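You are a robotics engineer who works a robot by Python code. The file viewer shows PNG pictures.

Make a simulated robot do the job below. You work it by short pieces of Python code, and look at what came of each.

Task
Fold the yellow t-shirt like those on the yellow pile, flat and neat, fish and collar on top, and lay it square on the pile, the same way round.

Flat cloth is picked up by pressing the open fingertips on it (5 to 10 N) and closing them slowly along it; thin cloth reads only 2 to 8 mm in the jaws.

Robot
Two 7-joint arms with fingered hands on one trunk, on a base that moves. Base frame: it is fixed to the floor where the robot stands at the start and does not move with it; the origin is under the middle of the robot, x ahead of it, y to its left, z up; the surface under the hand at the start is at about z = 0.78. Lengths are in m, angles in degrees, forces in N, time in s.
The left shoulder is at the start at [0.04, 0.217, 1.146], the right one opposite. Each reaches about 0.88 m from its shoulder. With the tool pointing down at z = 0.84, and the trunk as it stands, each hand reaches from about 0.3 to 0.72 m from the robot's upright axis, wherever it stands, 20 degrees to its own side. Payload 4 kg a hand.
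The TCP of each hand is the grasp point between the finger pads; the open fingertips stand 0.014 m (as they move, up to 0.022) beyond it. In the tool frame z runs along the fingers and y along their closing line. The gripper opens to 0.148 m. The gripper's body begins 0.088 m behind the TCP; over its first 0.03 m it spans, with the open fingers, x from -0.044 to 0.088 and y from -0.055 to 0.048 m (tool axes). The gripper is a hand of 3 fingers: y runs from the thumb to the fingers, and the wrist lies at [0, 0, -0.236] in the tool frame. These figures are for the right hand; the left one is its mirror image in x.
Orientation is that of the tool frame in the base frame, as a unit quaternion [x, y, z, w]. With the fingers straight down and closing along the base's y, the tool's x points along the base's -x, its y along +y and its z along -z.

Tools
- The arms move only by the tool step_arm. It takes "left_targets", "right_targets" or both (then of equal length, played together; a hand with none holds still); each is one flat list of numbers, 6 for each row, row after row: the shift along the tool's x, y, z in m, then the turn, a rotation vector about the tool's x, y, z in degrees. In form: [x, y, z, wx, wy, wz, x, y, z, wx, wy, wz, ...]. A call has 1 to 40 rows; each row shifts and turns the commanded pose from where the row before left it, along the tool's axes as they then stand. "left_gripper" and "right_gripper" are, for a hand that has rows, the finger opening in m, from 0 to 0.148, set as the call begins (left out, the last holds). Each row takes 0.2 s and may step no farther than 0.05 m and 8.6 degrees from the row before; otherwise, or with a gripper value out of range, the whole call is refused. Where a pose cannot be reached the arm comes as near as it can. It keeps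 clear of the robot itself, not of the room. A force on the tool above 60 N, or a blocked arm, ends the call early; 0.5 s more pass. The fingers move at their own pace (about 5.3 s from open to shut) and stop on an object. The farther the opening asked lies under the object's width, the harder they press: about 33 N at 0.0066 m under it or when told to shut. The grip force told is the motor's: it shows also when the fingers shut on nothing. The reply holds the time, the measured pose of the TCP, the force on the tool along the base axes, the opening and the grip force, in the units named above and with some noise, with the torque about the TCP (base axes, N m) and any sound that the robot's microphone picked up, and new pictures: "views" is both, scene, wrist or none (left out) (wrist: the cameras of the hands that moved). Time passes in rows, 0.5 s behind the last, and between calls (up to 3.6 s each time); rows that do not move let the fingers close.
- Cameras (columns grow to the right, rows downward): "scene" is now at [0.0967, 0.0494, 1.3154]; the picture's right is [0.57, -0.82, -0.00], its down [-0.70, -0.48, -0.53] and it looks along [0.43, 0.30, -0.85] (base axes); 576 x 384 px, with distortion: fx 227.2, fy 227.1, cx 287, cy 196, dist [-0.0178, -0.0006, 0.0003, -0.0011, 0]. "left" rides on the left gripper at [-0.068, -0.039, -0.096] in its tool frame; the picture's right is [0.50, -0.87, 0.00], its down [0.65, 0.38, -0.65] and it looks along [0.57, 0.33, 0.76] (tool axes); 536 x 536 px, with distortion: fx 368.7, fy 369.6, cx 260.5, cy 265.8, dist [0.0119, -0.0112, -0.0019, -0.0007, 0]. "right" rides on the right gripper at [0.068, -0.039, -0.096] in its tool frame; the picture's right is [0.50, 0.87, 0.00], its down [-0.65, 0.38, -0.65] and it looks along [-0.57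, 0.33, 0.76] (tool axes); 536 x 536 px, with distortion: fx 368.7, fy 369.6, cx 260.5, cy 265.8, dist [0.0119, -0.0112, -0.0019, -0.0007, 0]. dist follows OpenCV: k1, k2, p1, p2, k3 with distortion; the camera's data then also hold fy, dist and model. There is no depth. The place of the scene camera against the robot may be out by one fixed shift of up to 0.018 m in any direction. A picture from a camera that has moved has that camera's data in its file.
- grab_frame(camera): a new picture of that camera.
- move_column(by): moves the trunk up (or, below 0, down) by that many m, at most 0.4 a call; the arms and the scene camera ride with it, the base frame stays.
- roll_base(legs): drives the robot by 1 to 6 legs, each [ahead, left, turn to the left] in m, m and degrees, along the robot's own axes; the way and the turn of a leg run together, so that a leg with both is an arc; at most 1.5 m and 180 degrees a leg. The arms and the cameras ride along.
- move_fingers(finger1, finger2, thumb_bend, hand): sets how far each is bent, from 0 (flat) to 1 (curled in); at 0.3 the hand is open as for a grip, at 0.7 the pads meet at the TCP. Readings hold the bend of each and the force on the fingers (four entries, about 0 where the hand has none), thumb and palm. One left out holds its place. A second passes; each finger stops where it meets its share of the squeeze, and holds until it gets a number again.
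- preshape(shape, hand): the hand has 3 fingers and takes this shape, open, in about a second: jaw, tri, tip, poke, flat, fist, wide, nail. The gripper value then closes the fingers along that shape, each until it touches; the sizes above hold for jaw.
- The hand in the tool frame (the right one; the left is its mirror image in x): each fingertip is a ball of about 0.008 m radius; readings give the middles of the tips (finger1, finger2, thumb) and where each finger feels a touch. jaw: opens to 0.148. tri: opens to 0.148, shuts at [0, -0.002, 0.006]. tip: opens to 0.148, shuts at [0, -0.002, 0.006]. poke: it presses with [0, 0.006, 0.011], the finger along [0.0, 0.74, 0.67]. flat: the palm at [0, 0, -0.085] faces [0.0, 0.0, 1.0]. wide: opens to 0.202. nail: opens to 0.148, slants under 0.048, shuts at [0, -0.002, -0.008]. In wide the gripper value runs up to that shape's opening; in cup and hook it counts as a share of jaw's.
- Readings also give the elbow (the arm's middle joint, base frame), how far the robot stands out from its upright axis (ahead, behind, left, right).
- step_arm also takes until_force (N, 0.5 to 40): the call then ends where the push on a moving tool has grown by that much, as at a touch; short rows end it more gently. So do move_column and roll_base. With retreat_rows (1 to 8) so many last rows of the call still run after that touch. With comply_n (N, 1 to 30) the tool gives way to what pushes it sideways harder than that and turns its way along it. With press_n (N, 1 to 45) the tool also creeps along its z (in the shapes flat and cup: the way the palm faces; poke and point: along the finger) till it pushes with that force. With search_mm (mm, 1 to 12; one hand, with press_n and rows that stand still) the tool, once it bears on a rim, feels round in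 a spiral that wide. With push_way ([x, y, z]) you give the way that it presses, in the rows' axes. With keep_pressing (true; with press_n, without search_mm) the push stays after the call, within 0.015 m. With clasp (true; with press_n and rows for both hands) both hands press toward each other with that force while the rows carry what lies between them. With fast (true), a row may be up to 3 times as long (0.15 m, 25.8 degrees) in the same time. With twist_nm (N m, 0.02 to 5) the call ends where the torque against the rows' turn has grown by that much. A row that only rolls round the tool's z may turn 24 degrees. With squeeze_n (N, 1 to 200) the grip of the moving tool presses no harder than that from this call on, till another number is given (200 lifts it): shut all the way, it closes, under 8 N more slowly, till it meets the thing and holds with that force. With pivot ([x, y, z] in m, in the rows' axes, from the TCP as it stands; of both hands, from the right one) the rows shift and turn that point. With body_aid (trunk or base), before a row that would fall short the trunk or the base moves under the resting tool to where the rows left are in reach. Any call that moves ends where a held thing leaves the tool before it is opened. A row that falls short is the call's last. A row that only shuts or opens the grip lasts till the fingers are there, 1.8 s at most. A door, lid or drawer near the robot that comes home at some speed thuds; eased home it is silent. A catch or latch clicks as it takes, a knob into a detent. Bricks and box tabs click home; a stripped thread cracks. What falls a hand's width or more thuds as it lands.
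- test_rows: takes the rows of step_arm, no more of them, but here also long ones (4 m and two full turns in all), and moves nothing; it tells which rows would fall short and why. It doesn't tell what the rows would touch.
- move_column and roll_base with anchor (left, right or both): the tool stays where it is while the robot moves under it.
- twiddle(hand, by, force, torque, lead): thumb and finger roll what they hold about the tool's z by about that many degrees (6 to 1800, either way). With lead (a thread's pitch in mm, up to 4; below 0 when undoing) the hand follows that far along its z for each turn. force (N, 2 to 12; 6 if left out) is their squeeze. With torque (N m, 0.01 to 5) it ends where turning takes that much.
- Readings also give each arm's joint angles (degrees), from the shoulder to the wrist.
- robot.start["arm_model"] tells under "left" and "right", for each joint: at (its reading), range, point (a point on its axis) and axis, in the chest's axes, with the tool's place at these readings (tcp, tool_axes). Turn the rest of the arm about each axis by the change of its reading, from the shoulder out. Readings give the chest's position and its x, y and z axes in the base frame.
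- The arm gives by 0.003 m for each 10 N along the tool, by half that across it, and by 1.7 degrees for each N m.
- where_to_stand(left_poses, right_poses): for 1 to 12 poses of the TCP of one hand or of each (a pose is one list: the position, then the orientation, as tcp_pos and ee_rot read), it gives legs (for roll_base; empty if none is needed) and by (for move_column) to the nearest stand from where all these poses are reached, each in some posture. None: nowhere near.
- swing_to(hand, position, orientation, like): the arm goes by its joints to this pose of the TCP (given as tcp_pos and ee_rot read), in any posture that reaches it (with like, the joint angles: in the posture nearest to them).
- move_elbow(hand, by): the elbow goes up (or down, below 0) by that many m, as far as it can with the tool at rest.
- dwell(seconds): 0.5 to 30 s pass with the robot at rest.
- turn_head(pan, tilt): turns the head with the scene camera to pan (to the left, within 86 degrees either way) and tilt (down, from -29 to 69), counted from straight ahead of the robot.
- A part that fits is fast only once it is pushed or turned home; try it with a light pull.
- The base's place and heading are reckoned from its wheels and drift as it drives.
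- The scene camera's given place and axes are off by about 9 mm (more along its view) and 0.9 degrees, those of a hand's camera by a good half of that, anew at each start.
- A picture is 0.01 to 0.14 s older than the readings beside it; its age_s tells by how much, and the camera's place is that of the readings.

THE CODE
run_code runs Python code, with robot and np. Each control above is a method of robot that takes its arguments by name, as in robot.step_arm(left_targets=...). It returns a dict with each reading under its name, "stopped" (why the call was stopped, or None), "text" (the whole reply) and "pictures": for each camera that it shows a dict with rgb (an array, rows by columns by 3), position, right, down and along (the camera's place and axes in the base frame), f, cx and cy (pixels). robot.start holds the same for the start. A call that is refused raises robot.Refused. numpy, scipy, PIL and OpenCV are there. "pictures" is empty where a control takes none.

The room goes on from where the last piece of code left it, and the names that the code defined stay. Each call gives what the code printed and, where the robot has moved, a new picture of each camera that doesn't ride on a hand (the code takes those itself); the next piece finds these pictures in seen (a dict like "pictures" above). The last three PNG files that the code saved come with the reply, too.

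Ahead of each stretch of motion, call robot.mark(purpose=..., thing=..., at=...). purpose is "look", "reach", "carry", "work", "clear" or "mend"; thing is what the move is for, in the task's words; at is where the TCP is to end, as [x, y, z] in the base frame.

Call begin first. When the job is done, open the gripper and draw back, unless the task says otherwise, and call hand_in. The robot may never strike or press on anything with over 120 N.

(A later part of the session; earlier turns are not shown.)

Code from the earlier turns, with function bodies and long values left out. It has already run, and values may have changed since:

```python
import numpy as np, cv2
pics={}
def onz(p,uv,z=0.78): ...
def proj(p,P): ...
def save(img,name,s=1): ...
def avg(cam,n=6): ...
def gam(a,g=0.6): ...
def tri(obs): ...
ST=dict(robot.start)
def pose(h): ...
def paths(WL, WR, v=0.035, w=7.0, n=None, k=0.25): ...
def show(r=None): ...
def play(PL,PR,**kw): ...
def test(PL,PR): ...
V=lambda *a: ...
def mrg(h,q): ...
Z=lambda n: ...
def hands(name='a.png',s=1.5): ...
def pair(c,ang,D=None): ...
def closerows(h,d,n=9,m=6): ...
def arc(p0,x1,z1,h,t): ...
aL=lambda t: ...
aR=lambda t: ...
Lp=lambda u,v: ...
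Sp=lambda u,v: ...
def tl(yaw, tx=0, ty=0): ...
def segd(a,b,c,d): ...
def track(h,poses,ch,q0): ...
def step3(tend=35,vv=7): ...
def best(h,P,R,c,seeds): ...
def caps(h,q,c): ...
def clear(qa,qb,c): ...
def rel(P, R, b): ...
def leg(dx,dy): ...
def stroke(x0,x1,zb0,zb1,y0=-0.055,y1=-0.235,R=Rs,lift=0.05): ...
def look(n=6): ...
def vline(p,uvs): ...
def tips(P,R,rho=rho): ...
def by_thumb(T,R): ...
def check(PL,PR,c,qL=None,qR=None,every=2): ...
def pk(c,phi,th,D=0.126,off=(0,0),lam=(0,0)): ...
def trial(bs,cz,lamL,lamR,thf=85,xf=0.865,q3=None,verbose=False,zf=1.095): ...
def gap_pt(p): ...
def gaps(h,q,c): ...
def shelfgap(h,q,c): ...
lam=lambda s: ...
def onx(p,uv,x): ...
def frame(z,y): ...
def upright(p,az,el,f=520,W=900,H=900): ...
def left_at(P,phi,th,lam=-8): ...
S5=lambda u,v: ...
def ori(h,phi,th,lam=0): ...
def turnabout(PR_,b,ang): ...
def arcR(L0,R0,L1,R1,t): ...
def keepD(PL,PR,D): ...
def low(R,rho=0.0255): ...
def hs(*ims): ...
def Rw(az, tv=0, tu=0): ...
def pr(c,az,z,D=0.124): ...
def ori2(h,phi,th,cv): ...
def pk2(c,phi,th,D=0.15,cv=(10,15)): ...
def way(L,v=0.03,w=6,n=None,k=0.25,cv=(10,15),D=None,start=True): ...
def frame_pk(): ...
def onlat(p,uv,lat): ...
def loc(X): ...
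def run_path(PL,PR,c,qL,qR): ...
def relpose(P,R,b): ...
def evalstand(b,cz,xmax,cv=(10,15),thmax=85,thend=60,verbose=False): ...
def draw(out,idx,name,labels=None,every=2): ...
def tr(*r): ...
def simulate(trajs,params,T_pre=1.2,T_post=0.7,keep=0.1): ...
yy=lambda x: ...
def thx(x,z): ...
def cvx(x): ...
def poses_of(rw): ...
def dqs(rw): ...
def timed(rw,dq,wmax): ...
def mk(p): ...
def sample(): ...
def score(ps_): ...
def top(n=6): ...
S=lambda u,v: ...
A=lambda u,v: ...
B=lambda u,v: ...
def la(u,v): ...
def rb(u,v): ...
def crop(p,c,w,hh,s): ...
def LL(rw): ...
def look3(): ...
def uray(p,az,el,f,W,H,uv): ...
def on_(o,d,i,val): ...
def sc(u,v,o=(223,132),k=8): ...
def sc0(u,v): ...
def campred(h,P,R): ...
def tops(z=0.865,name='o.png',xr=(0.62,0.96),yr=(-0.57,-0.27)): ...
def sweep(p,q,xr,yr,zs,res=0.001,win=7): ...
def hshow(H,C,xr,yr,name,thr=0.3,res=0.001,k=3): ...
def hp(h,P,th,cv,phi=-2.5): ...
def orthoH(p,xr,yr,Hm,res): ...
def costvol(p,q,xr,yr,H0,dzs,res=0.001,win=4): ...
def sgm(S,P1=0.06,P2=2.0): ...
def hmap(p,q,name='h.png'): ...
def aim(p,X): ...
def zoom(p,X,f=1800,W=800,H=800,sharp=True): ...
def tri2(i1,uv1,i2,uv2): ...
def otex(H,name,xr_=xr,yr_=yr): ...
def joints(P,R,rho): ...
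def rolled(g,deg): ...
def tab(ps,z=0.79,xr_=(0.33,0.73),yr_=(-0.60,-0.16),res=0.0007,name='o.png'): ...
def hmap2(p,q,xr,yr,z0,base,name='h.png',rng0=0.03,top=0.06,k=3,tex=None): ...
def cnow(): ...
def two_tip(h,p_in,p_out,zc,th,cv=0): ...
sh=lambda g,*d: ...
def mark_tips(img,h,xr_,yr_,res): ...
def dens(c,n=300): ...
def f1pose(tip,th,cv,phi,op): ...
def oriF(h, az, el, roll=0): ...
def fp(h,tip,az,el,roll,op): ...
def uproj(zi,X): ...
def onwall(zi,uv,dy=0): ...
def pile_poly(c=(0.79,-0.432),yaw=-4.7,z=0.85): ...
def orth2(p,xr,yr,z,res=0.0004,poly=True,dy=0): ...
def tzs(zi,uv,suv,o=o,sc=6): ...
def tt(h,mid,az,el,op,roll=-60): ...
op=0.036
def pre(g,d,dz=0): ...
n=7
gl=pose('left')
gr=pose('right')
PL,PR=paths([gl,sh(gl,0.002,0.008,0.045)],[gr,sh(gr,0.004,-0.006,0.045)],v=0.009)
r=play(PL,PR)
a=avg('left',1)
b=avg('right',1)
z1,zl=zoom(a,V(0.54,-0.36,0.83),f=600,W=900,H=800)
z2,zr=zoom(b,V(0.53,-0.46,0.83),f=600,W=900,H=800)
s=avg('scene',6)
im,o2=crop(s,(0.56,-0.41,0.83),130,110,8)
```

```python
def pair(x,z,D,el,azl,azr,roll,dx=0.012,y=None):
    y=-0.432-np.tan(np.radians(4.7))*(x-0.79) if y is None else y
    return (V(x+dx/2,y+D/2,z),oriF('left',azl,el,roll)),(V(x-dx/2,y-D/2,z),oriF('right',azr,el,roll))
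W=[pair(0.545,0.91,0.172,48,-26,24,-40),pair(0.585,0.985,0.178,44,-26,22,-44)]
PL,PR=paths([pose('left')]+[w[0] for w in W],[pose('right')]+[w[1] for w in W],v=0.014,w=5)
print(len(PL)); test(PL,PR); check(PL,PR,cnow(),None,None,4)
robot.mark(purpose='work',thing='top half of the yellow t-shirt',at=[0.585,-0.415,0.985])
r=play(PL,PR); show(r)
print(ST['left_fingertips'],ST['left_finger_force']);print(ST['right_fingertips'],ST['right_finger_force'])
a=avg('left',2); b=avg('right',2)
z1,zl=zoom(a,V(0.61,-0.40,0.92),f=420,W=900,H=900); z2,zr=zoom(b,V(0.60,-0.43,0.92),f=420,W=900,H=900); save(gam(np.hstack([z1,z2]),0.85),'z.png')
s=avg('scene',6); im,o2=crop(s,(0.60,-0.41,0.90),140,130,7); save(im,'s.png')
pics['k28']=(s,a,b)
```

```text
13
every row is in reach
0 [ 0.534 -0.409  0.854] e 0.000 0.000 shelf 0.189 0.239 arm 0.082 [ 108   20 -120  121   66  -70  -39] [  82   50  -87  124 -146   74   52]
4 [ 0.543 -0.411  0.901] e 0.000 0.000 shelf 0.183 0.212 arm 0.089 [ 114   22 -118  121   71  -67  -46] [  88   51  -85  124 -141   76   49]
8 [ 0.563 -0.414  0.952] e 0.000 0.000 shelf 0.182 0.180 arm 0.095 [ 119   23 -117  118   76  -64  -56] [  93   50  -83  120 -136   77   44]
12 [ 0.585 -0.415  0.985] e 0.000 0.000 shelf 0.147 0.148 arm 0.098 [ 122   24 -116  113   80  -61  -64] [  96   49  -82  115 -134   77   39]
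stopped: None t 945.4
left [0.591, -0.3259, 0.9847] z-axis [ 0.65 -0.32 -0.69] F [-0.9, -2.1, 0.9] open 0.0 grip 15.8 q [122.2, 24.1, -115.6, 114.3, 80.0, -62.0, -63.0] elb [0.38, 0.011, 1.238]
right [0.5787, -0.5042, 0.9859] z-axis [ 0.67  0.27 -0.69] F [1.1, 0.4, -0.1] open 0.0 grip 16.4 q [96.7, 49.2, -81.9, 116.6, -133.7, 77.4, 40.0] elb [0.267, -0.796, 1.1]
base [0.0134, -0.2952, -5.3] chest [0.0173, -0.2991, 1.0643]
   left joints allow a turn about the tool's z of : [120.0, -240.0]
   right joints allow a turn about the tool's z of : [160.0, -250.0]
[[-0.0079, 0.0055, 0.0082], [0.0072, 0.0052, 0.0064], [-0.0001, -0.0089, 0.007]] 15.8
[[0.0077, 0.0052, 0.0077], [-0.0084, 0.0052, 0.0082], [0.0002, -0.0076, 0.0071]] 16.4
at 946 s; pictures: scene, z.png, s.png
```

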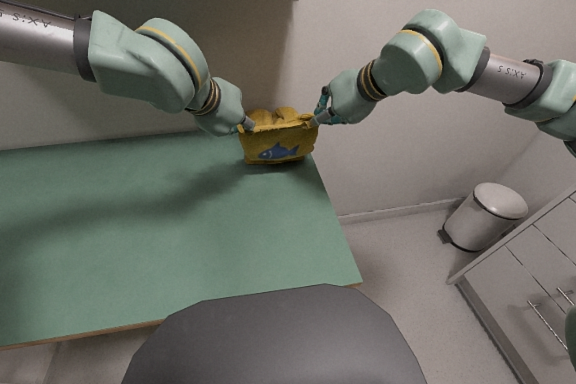

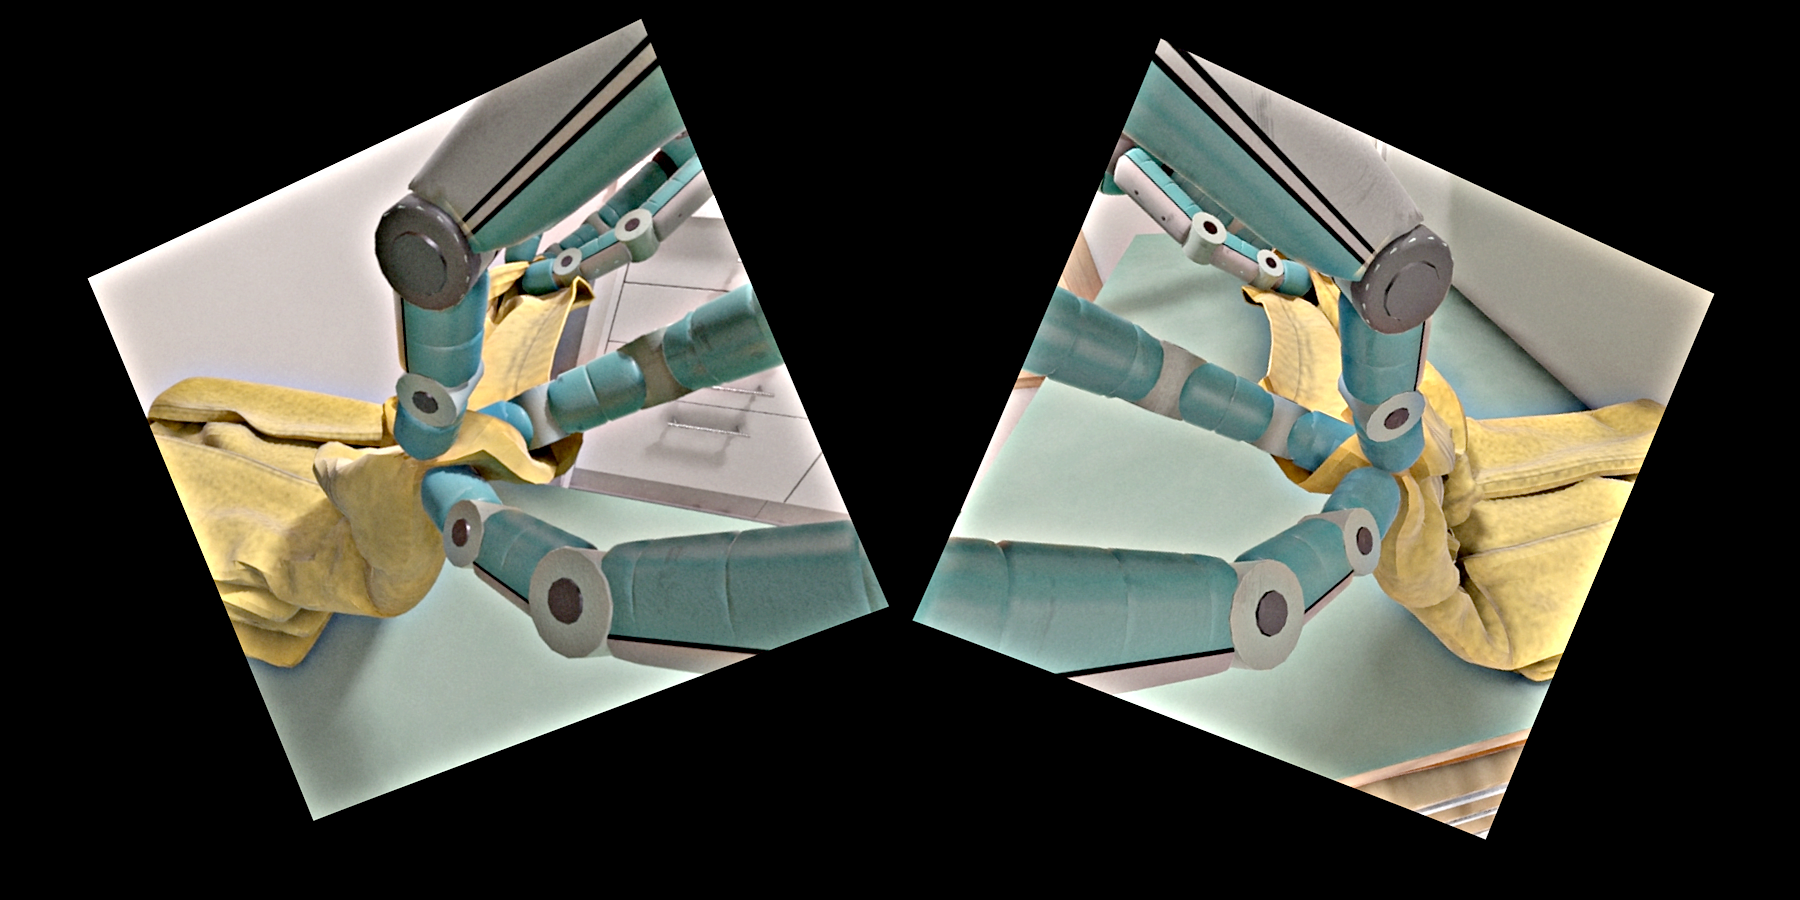

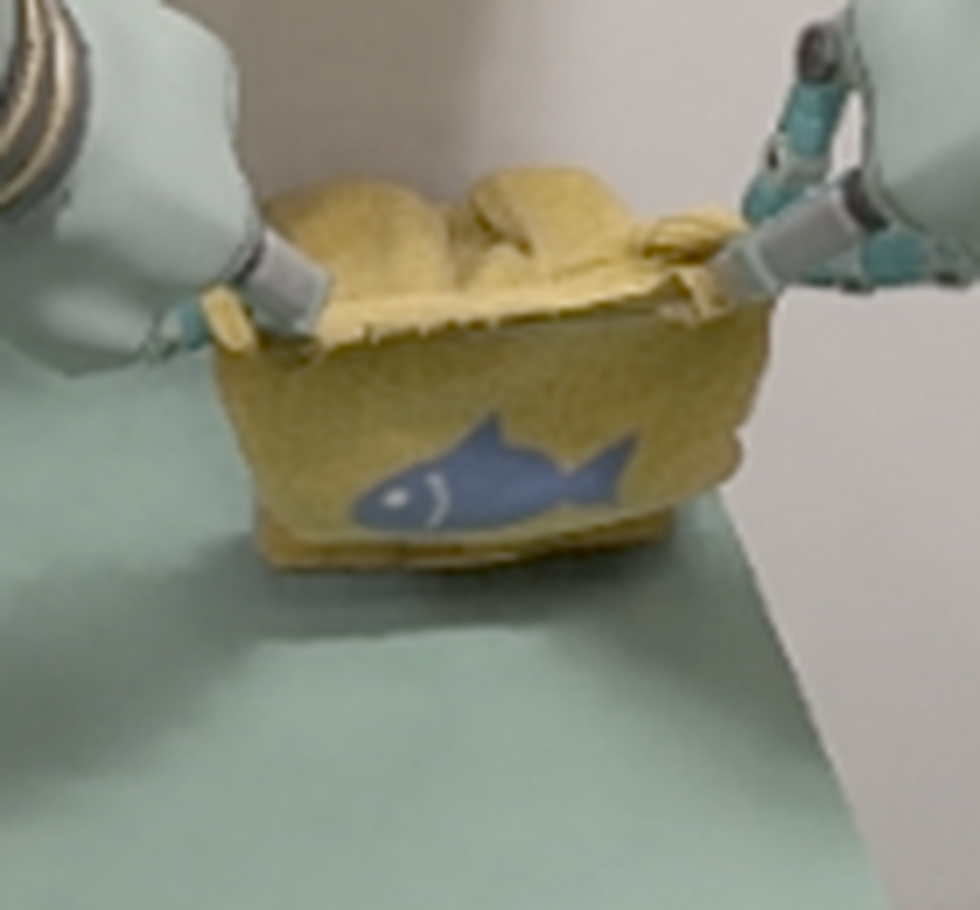

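```python
W=[pair(0.630,1.040,0.179,38,-25,20,-46),pair(0.680,1.060,0.180,33,-24,18,-48),pair(0.740,1.025,0.180,30,-22,16,-50),pair(0.805,0.968,0.180,29,-20,14,-52),pair(0.855,0.918,0.180,29,-18,12,-54)]
PL,PR=paths([pose('left')]+[w[0] for w in W],[pose('right')]+[w[1] for w in W],v=0.015,w=5)
print(len(PL)); test(PL,PR); check(PL,PR,cnow(),None,None,2);
print(np.array([p[0]+p[1].apply([0.068,-0.039,-0.096]) for p in PR])[::3].round(3))
```

```text
29
every row is in reach
0 [ 0.587 -0.415  0.99 ] e 0.000 0.000 shelf 0.143 0.144 arm 0.098 [ 122   24 -116  113   80  -61  -65] [  97   48  -82  115 -133   77   39]
2 [ 0.594 -0.416  1.002] e 0.000 0.000 shelf 0.130 0.133 arm 0.098 [ 123   24 -115  111   81  -61  -66] [  98   48  -81  114 -133   77   38]
4 [ 0.606 -0.417  1.019] e 0.000 0.000 shelf 0.112 0.116 arm 0.099 [ 123   24 -115  109   81  -60  -69] [  98   47  -81  111 -133   76   37]
6 [ 0.625 -0.418  1.036] e 0.000 0.000 shelf 0.091 0.094 arm 0.099 [ 123   24 -114  106   81  -59  -72] [  99   46  -80  108 -132   75   36]
8 [ 0.65  -0.42   1.051] e 0.000 0.000 shelf 0.070 0.070 arm 0.100 [ 122   23 -113  101   79  -58  -76] [  99   44  -80  103 -133   72   34]
10 [ 0.679 -0.423  1.06 ] e 0.000 0.000 shelf 0.058 0.051 arm 0.100 [ 120   22 -113   96   77  -55  -79] [  98   42  -79   98 -134   69   33]
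12 [ 0.705 -0.425  1.051] e 0.000 0.000 shelf 0.063 0.046 arm 0.100 [ 118   21 -113   91   74  -53  -81] [  96   40  -79   93 -135   65   31]
14 [ 0.731 -0.427  1.032] e 0.000 0.000 shelf 0.056 0.055 arm 0.099 [ 114   19 -113   86   69  -50  -82] [  93   38  -79   88 -136   61   31]
16 [ 0.755 -0.429  1.014] e 0.000 0.000 shelf 0.054 0.052 arm 0.098 [ 110   17 -113   80   67  -48  -84] [  91   35  -79   82 -137   57   30]
18 [ 0.777 -0.431  0.994] e 0.000 0.000 shelf 0.060 0.049 arm 0.097 [ 107   15 -114   74   65  -44  -87] [  89   33  -79   76 -136   53   28]
20 [ 0.799 -0.433  0.974] e 0.000 0.000 shelf 0.072 0.054 arm 0.096 [ 104   13 -114   67   64  -41  -91] [  87   30  -79   70 -135   49   26]
22 [ 0.82  -0.434  0.954] e 0.000 0.000 shelf 0.088 0.064 arm 0.095 [ 101   10 -115   59   65  -37  -96] [  85   26  -79   62 -133   45   22]
24 [ 0.836 -0.436  0.938] e 0.000 0.000 shelf 0.103 0.075 arm 0.094 [  98    7 -116   51   68  -34 -101] [  84   23  -78   55 -130   42   19]
26 [ 0.848 -0.437  0.926] e 0.000 0.000 shelf 0.115 0.085 arm 0.093 [  96    4 -116   45   71  -31 -107] [  83   20  -78   49 -127   39   15]
28 [ 0.855 -0.437  0.918] e 0.000 0.000 shelf 0.123 0.092 arm 0.093 [  94    2 -116   39   74  -30 -113] [  83   18  -77   45 -125   38   12]
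[[ 0.557 -0.596  1.07 ]
 [ 0.566 -0.597  1.089]
 [ 0.587 -0.6    1.113]
 [ 0.62  -0.604  1.131]
 [ 0.656 -0.606  1.123]
 [ 0.69  -0.608  1.094]
 [ 0.722 -0.61   1.066]
 [ 0.754 -0.611  1.036]
 [ 0.779 -0.611  1.011]
 [ 0.794 -0.612  0.995]]
at 946 s; pictures: scene
```

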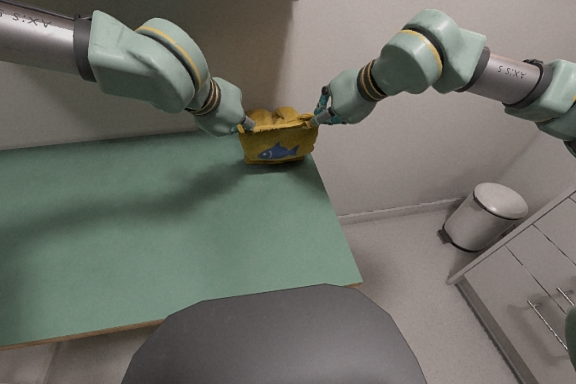

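```python
W1=W[:2]+[pair(0.735,1.028,0.180,30,-22,16,-50)]
PL,PR=paths([pose('left')]+[w[0] for w in W1],[pose('right')]+[w[1] for w in W1],v=0.015,w=5)
robot.mark(purpose='work',thing='top half of the yellow t-shirt',at=[0.735,-0.4275,1.028])
r=play(PL,PR); show(r)
print(ST['left_fingertips'],ST['left_finger_force']);print(ST['right_fingertips'],ST['right_finger_force'])
a=avg('left',2); b=avg('right',2)
z1,zl=zoom(a,V(0.75,-0.42,0.92),f=520,W=900,H=900); z2,zr=zoom(b,V(0.74,-0.44,0.92),f=520,W=900,H=900); save(gam(np.hstack([z1,z2]),0.85),'z.png')
s=avg('scene',6); im,o2=crop(s,(0.70,-0.42,0.92),140,130,7); save(im,'s.png')
pics['k29']=(s,a,b)
```

```text
stopped: None t 949.2
left [0.7408, -0.3379, 1.029] z-axis [ 0.8  -0.32 -0.5 ] F [-1.4, -2.6, 2.3] open 0.0 grip 15.6 q [113.4, 19.4, -112.4, 87.0, 67.4, -51.7, -80.8] elb [0.409, -0.021, 1.197]
right [0.7295, -0.5171, 1.0279] z-axis [ 0.83  0.24 -0.5 ] F [0.2, 1.2, 1.6] open 0.0 grip 15.8 q [92.4, 38.2, -78.5, 89.2, -138.5, 60.2, 32.5] elb [0.318, -0.747, 1.086]
base [0.0134, -0.2952, -5.3] chest [0.0183, -0.2991, 1.0662]
   left joints allow a turn about the tool's z of : [110.0, -320.0]
   right joints allow a turn about the tool's z of : [170.0, -270.0]
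[[-0.0079, 0.0055, 0.0082], [0.0072, 0.0052, 0.0064], [-0.0001, -0.0089, 0.007]] 15.6
[[0.0077, 0.0052, 0.0077], [-0.0084, 0.0052, 0.0082], [0.0, -0.0083, 0.0084]] 15.8
at 950 s; pictures: scene, z.png, s.png
```

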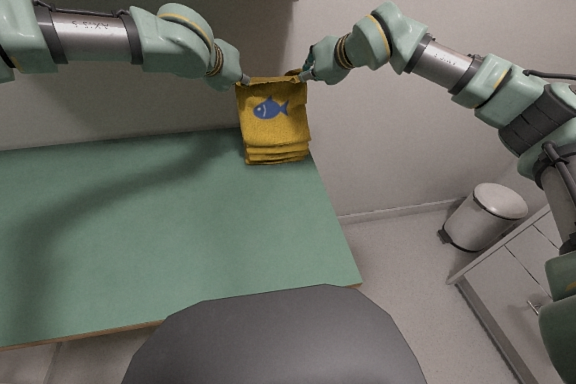

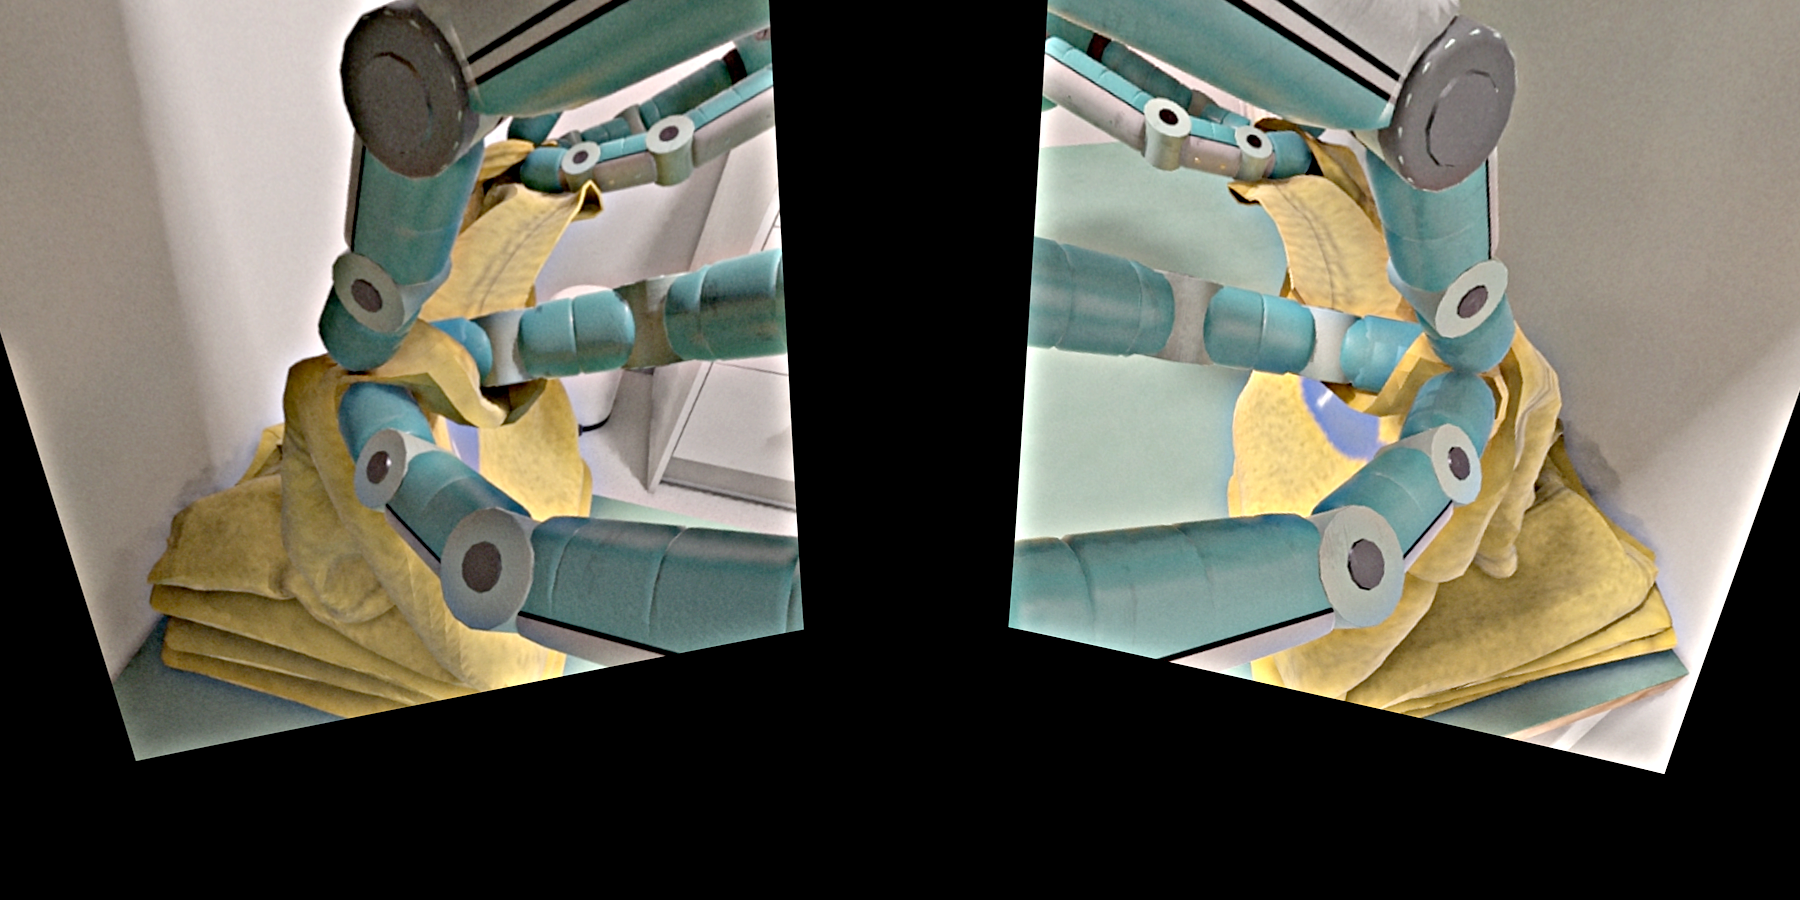

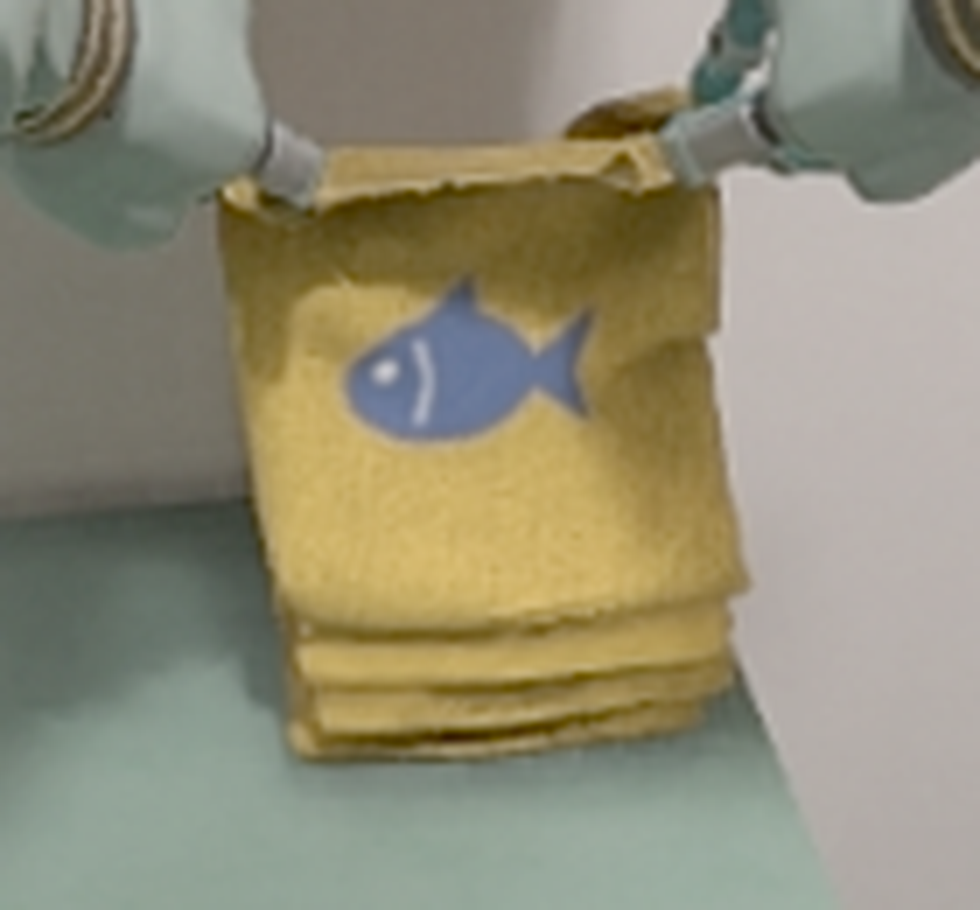

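```python
W2=[pair(0.795,0.972,0.180,30,-20,14,-52),pair(0.842,0.915,0.180,32,-18,12,-54)]
PL,PR=paths([pose('left')]+[w[0] for w in W2],[pose('right')]+[w[1] for w in W2],v=0.013,w=5)
test(PL,PR); check(PL,PR,cnow(),None,None,6)
robot.mark(purpose='work',thing='top half of the yellow t-shirt',at=[0.842,-0.436,0.915])
r=play(PL,PR); show(r)
a=avg('left',2); b=avg('right',2)
z1,zl=zoom(a,V(0.86,-0.39,0.87),f=520,W=900,H=900); z2,zr=zoom(b,V(0.85,-0.48,0.87),f=520,W=900,H=900); save(gam(np.hstack([z1,z2]),0.85),'z.png')
s=avg('scene',8); im,o2=crop(s,(0.75,-0.43,0.86),110,100,9); save(im,'s.png'); print(o2)
save(orth2(s,(0.60,0.96),(-0.60,-0.28),0.868,dy=0.003),'o.png')
pics['k30']=(s,a,b)
```

```text
every row is in reach
0 [ 0.739 -0.428  1.026] e 0.000 0.000 shelf 0.056 0.059 arm 0.098 [ 112   19 -113   85   67  -50  -82] [  92   37  -79   87 -138   59   32]
6 [ 0.788 -0.432  0.98 ] e 0.000 0.000 shelf 0.067 0.051 arm 0.096 [ 105   14 -114   71   65  -43  -89] [  88   31  -79   73 -136   51   27]
12 [ 0.835 -0.436  0.924] e 0.000 0.000 shelf 0.107 0.078 arm 0.093 [  97    6 -115   49   73  -35 -106] [  84   22  -79   53 -129   44   17]
14 [ 0.842 -0.436  0.915] e 0.000 0.000 shelf 0.115 0.085 arm 0.092 [  96    4 -115   45   76  -34 -111] [  83   20  -79   50 -128   42   14]
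stopped: None t 954.0
left [0.8488, -0.3462, 0.9147] z-axis [ 0.81 -0.26 -0.53] F [-1.9, -3.2, 1.9] open 0.0 grip 15.9 q [96.4, 5.2, -114.5, 47.8, 72.2, -34.9, -106.8] elb [0.436, -0.113, 1.095]
right [0.8353, -0.5257, 0.9153] z-axis [ 0.83  0.18 -0.53] F [0.2, 1.0, 1.3] open 0.0 grip 15.6 q [83.4, 21.9, -78.3, 53.1, -130.0, 43.3, 16.1] elb [0.37, -0.657, 1.033]
base [0.0134, -0.2952, -5.3] chest [0.0188, -0.299, 1.0662]
   left joints allow a turn about the tool's z of : [70.0, -340.0]
   right joints allow a turn about the tool's z of : [180.0, -200.0]
(220, 80)
at 954 s; pictures: scene, z.png, s.png, o.png
```

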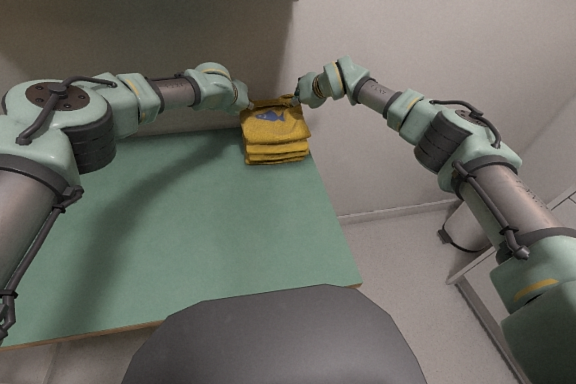

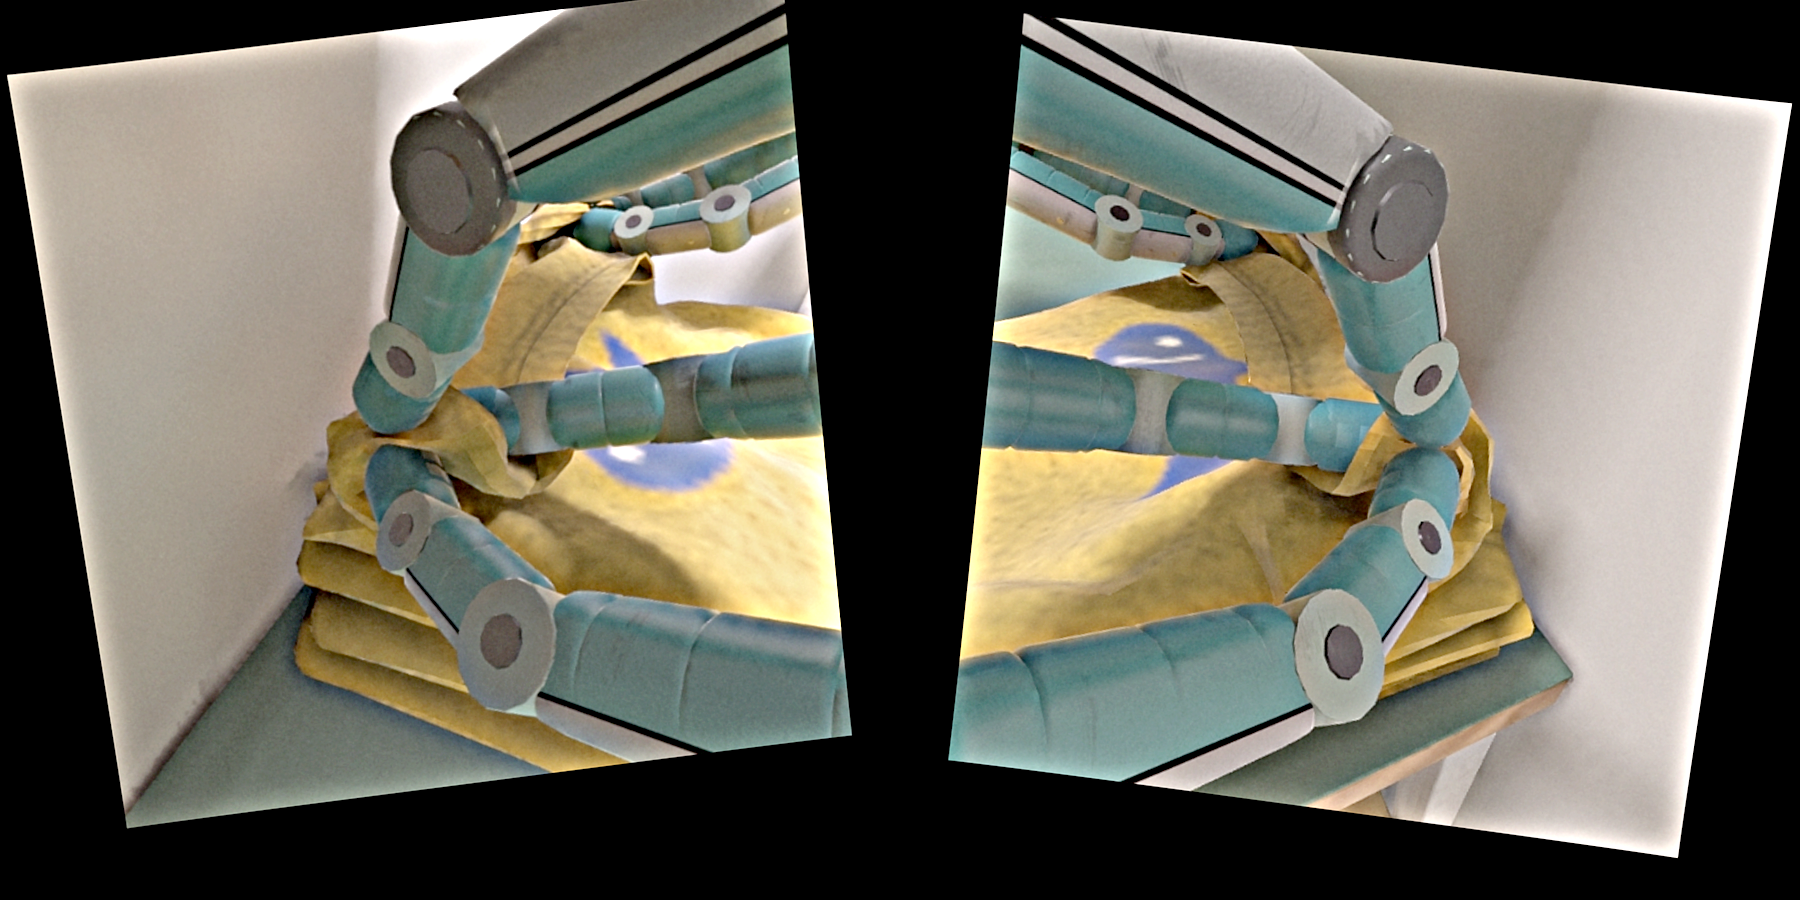

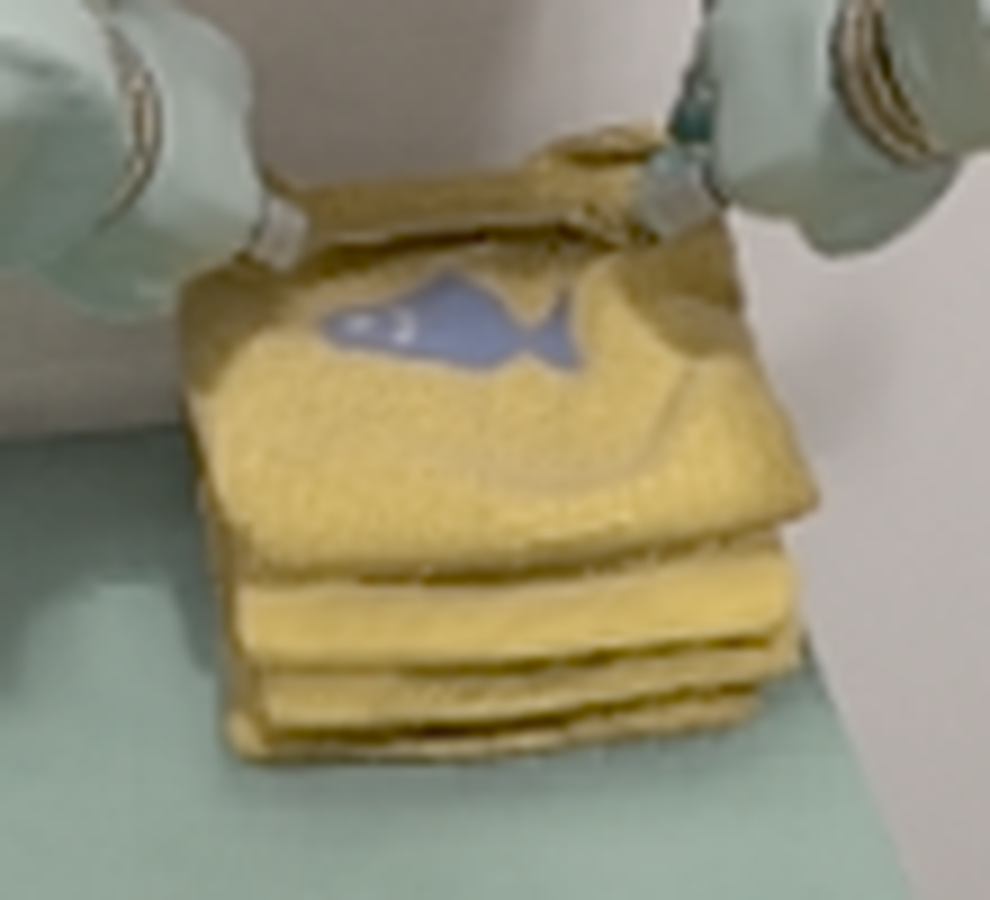

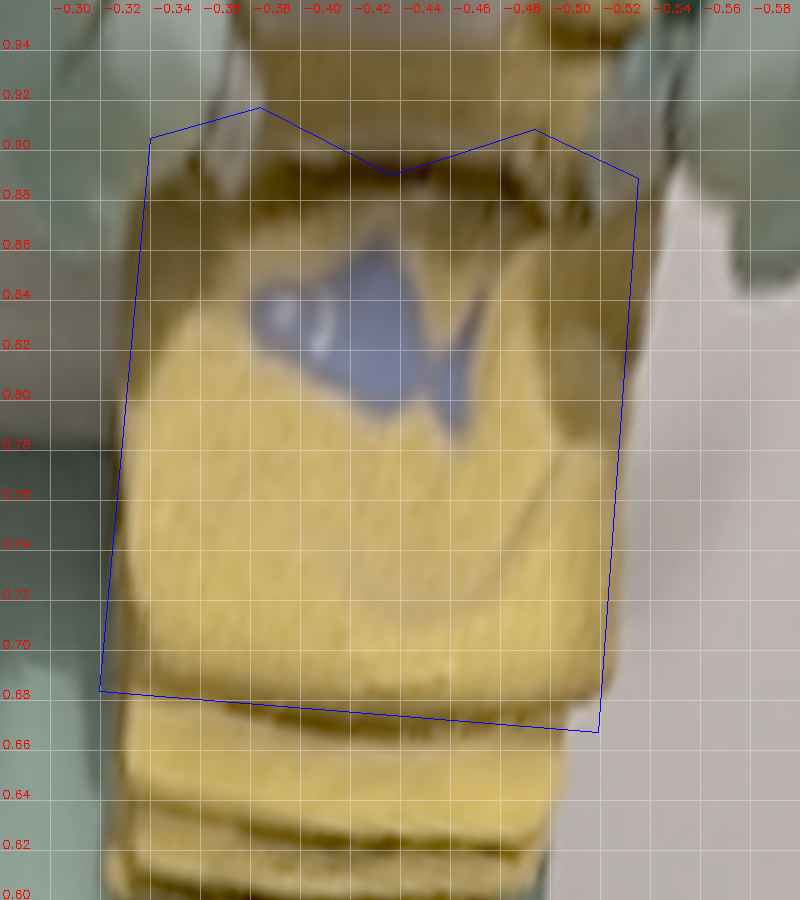

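```python
o=o2
def tzs(zi,uv,suv,sc):
    p=zi[0]; o_,d=uray(*zi,uv)
    X,res=tri([(s,np.array(suv)/sc+np.array(o)-0.5+0.5/sc),(p,proj(p,o_+0.15*d)[0])]); return X.round(3),res
print('eye',tri2(zl,(627,452),zr,(268,342)),tzs(zr,(268,342),(362,324),9))
print('tail',tzs(zl,(603,333),(568,292),9))
print('neckR',tri2(zl,(648,258),zr,(405,480)))
print('neckL',tri2(zl,(572,452),zr,(285,272)))
for nm,uv in [('fold bottom L',(260,578)),('fold bottom M',(500,580)),('fold bottom R',(760,535)),('corner R',(818,500)),('pile top near',(500,615)),('pile foot L',(255,762)),('pile foot M',(500,752)),('pile foot R',(755,718))]:
    u=np.array(uv)/9+np.array(o)-0.445
    print(nm,[onz(s,[u],z)[0].round(3).tolist() for z in ((0.842,0.86) if 'foot' not in nm else (0.783,))])
```

```text
eye (array([ 0.8031, -0.3952,  0.8831]), 0.0032) (array([ 0.806, -0.392,  0.883]), [array([0.2, 0.4]), array([-2. , -0.2])])
tail (array([ 0.819, -0.47 ,  0.882]), [array([ 0.2, -0.7]), array([-3.7,  0.2])])
neckR (array([ 0.8138, -0.519 ,  0.9016]), 0.0086)
neckL (array([ 0.8192, -0.3684,  0.9007]), 0.0052)
fold bottom L [[0.723, -0.341, 0.842], [0.698, -0.34, 0.86]]
fold bottom M [[0.704, -0.419, 0.842], [0.679, -0.415, 0.86]]
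fold bottom R [[0.709, -0.512, 0.842], [0.684, -0.504, 0.86]]
corner R [[0.725, -0.538, 0.842], [0.699, -0.528, 0.86]]
pile top near [[0.685, -0.416, 0.842], [0.661, -0.412, 0.86]]
pile foot L [[0.7, -0.329, 0.783]]
pile foot M [[0.686, -0.413, 0.783]]
pile foot R [[0.683, -0.506, 0.783]]
at 954 s; pictures: none, as the robot has not moved
```

```python
W2=[pair(0.795,0.955,0.180,31,-20,14,-52),pair(0.745,0.985,0.180,32,-22,16,-50),pair(0.712,0.990,0.180,33,-23,17,-50)]
PL,PR=paths([pose('left')]+[w[0] for w in W2],[pose('right')]+[w[1] for w in W2],v=0.015,w=5)
test(PL,PR); check(PL,PR,cnow(),None,None,6)
robot.mark(purpose='mend',thing='top half of the yellow t-shirt',at=[0.712,-0.426,0.99])
r=play(PL,PR); show(r)
a=avg('left',2); b=avg('right',2)
z1,zl=zoom(a,V(0.74,-0.41,0.89),f=520,W=900,H=900); z2,zr=zoom(b,V(0.73,-0.45,0.89),f=520,W=900,H=900); save(gam(np.hstack([z1,z2]),0.85),'z.png')
s=avg('scene',8); im,o=crop(s,(0.75,-0.43,0.86),110,100,9); save(im,'s.png'); print(o)
pics['k31']=(s,a,b)
```

```text
every row is in reach
0 [ 0.838 -0.436  0.919] e 0.000 0.000 shelf 0.113 0.082 arm 0.093 [  96    5 -114   47   73  -35 -108] [  83   22  -78   52 -129   43   15]
6 [ 0.777 -0.431  0.968] e 0.000 0.000 shelf 0.076 0.061 arm 0.096 [ 105   15 -113   74   65  -45  -88] [  87   32  -79   76 -137   53   28]
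12 [ 0.712 -0.426  0.99 ] e 0.000 0.000 shelf 0.087 0.088 arm 0.099 [ 111   21 -113   91   66  -53  -78] [  89   40  -79   93 -140   61   33]
stopped: None t 957.9
left [0.7177, -0.3361, 0.9901] z-axis [ 0.77 -0.32 -0.54] F [-1.2, -2.4, 1.9] open 0.0 grip 15.9 q [111.7, 20.6, -113.5, 92.5, 65.4, -53.9, -76.2] elb [0.411, -0.014, 1.186]
right [0.7062, -0.516, 0.9903] z-axis [ 0.8   0.24 -0.55] F [0.8, 1.0, 0.8] open 0.0 grip 16.4 q [90.5, 40.4, -80.3, 94.4, -139.8, 61.8, 34.5] elb [0.309, -0.758, 1.075]
base [0.0134, -0.2952, -5.3] chest [0.0181, -0.299, 1.0663]
   left joints allow a turn about the tool's z of : [120.0, -310.0]
   right joints allow a turn about the tool's z of : [170.0, -270.0]
(220, 80)
at 958 s; pictures: scene, z.png, s.png
```

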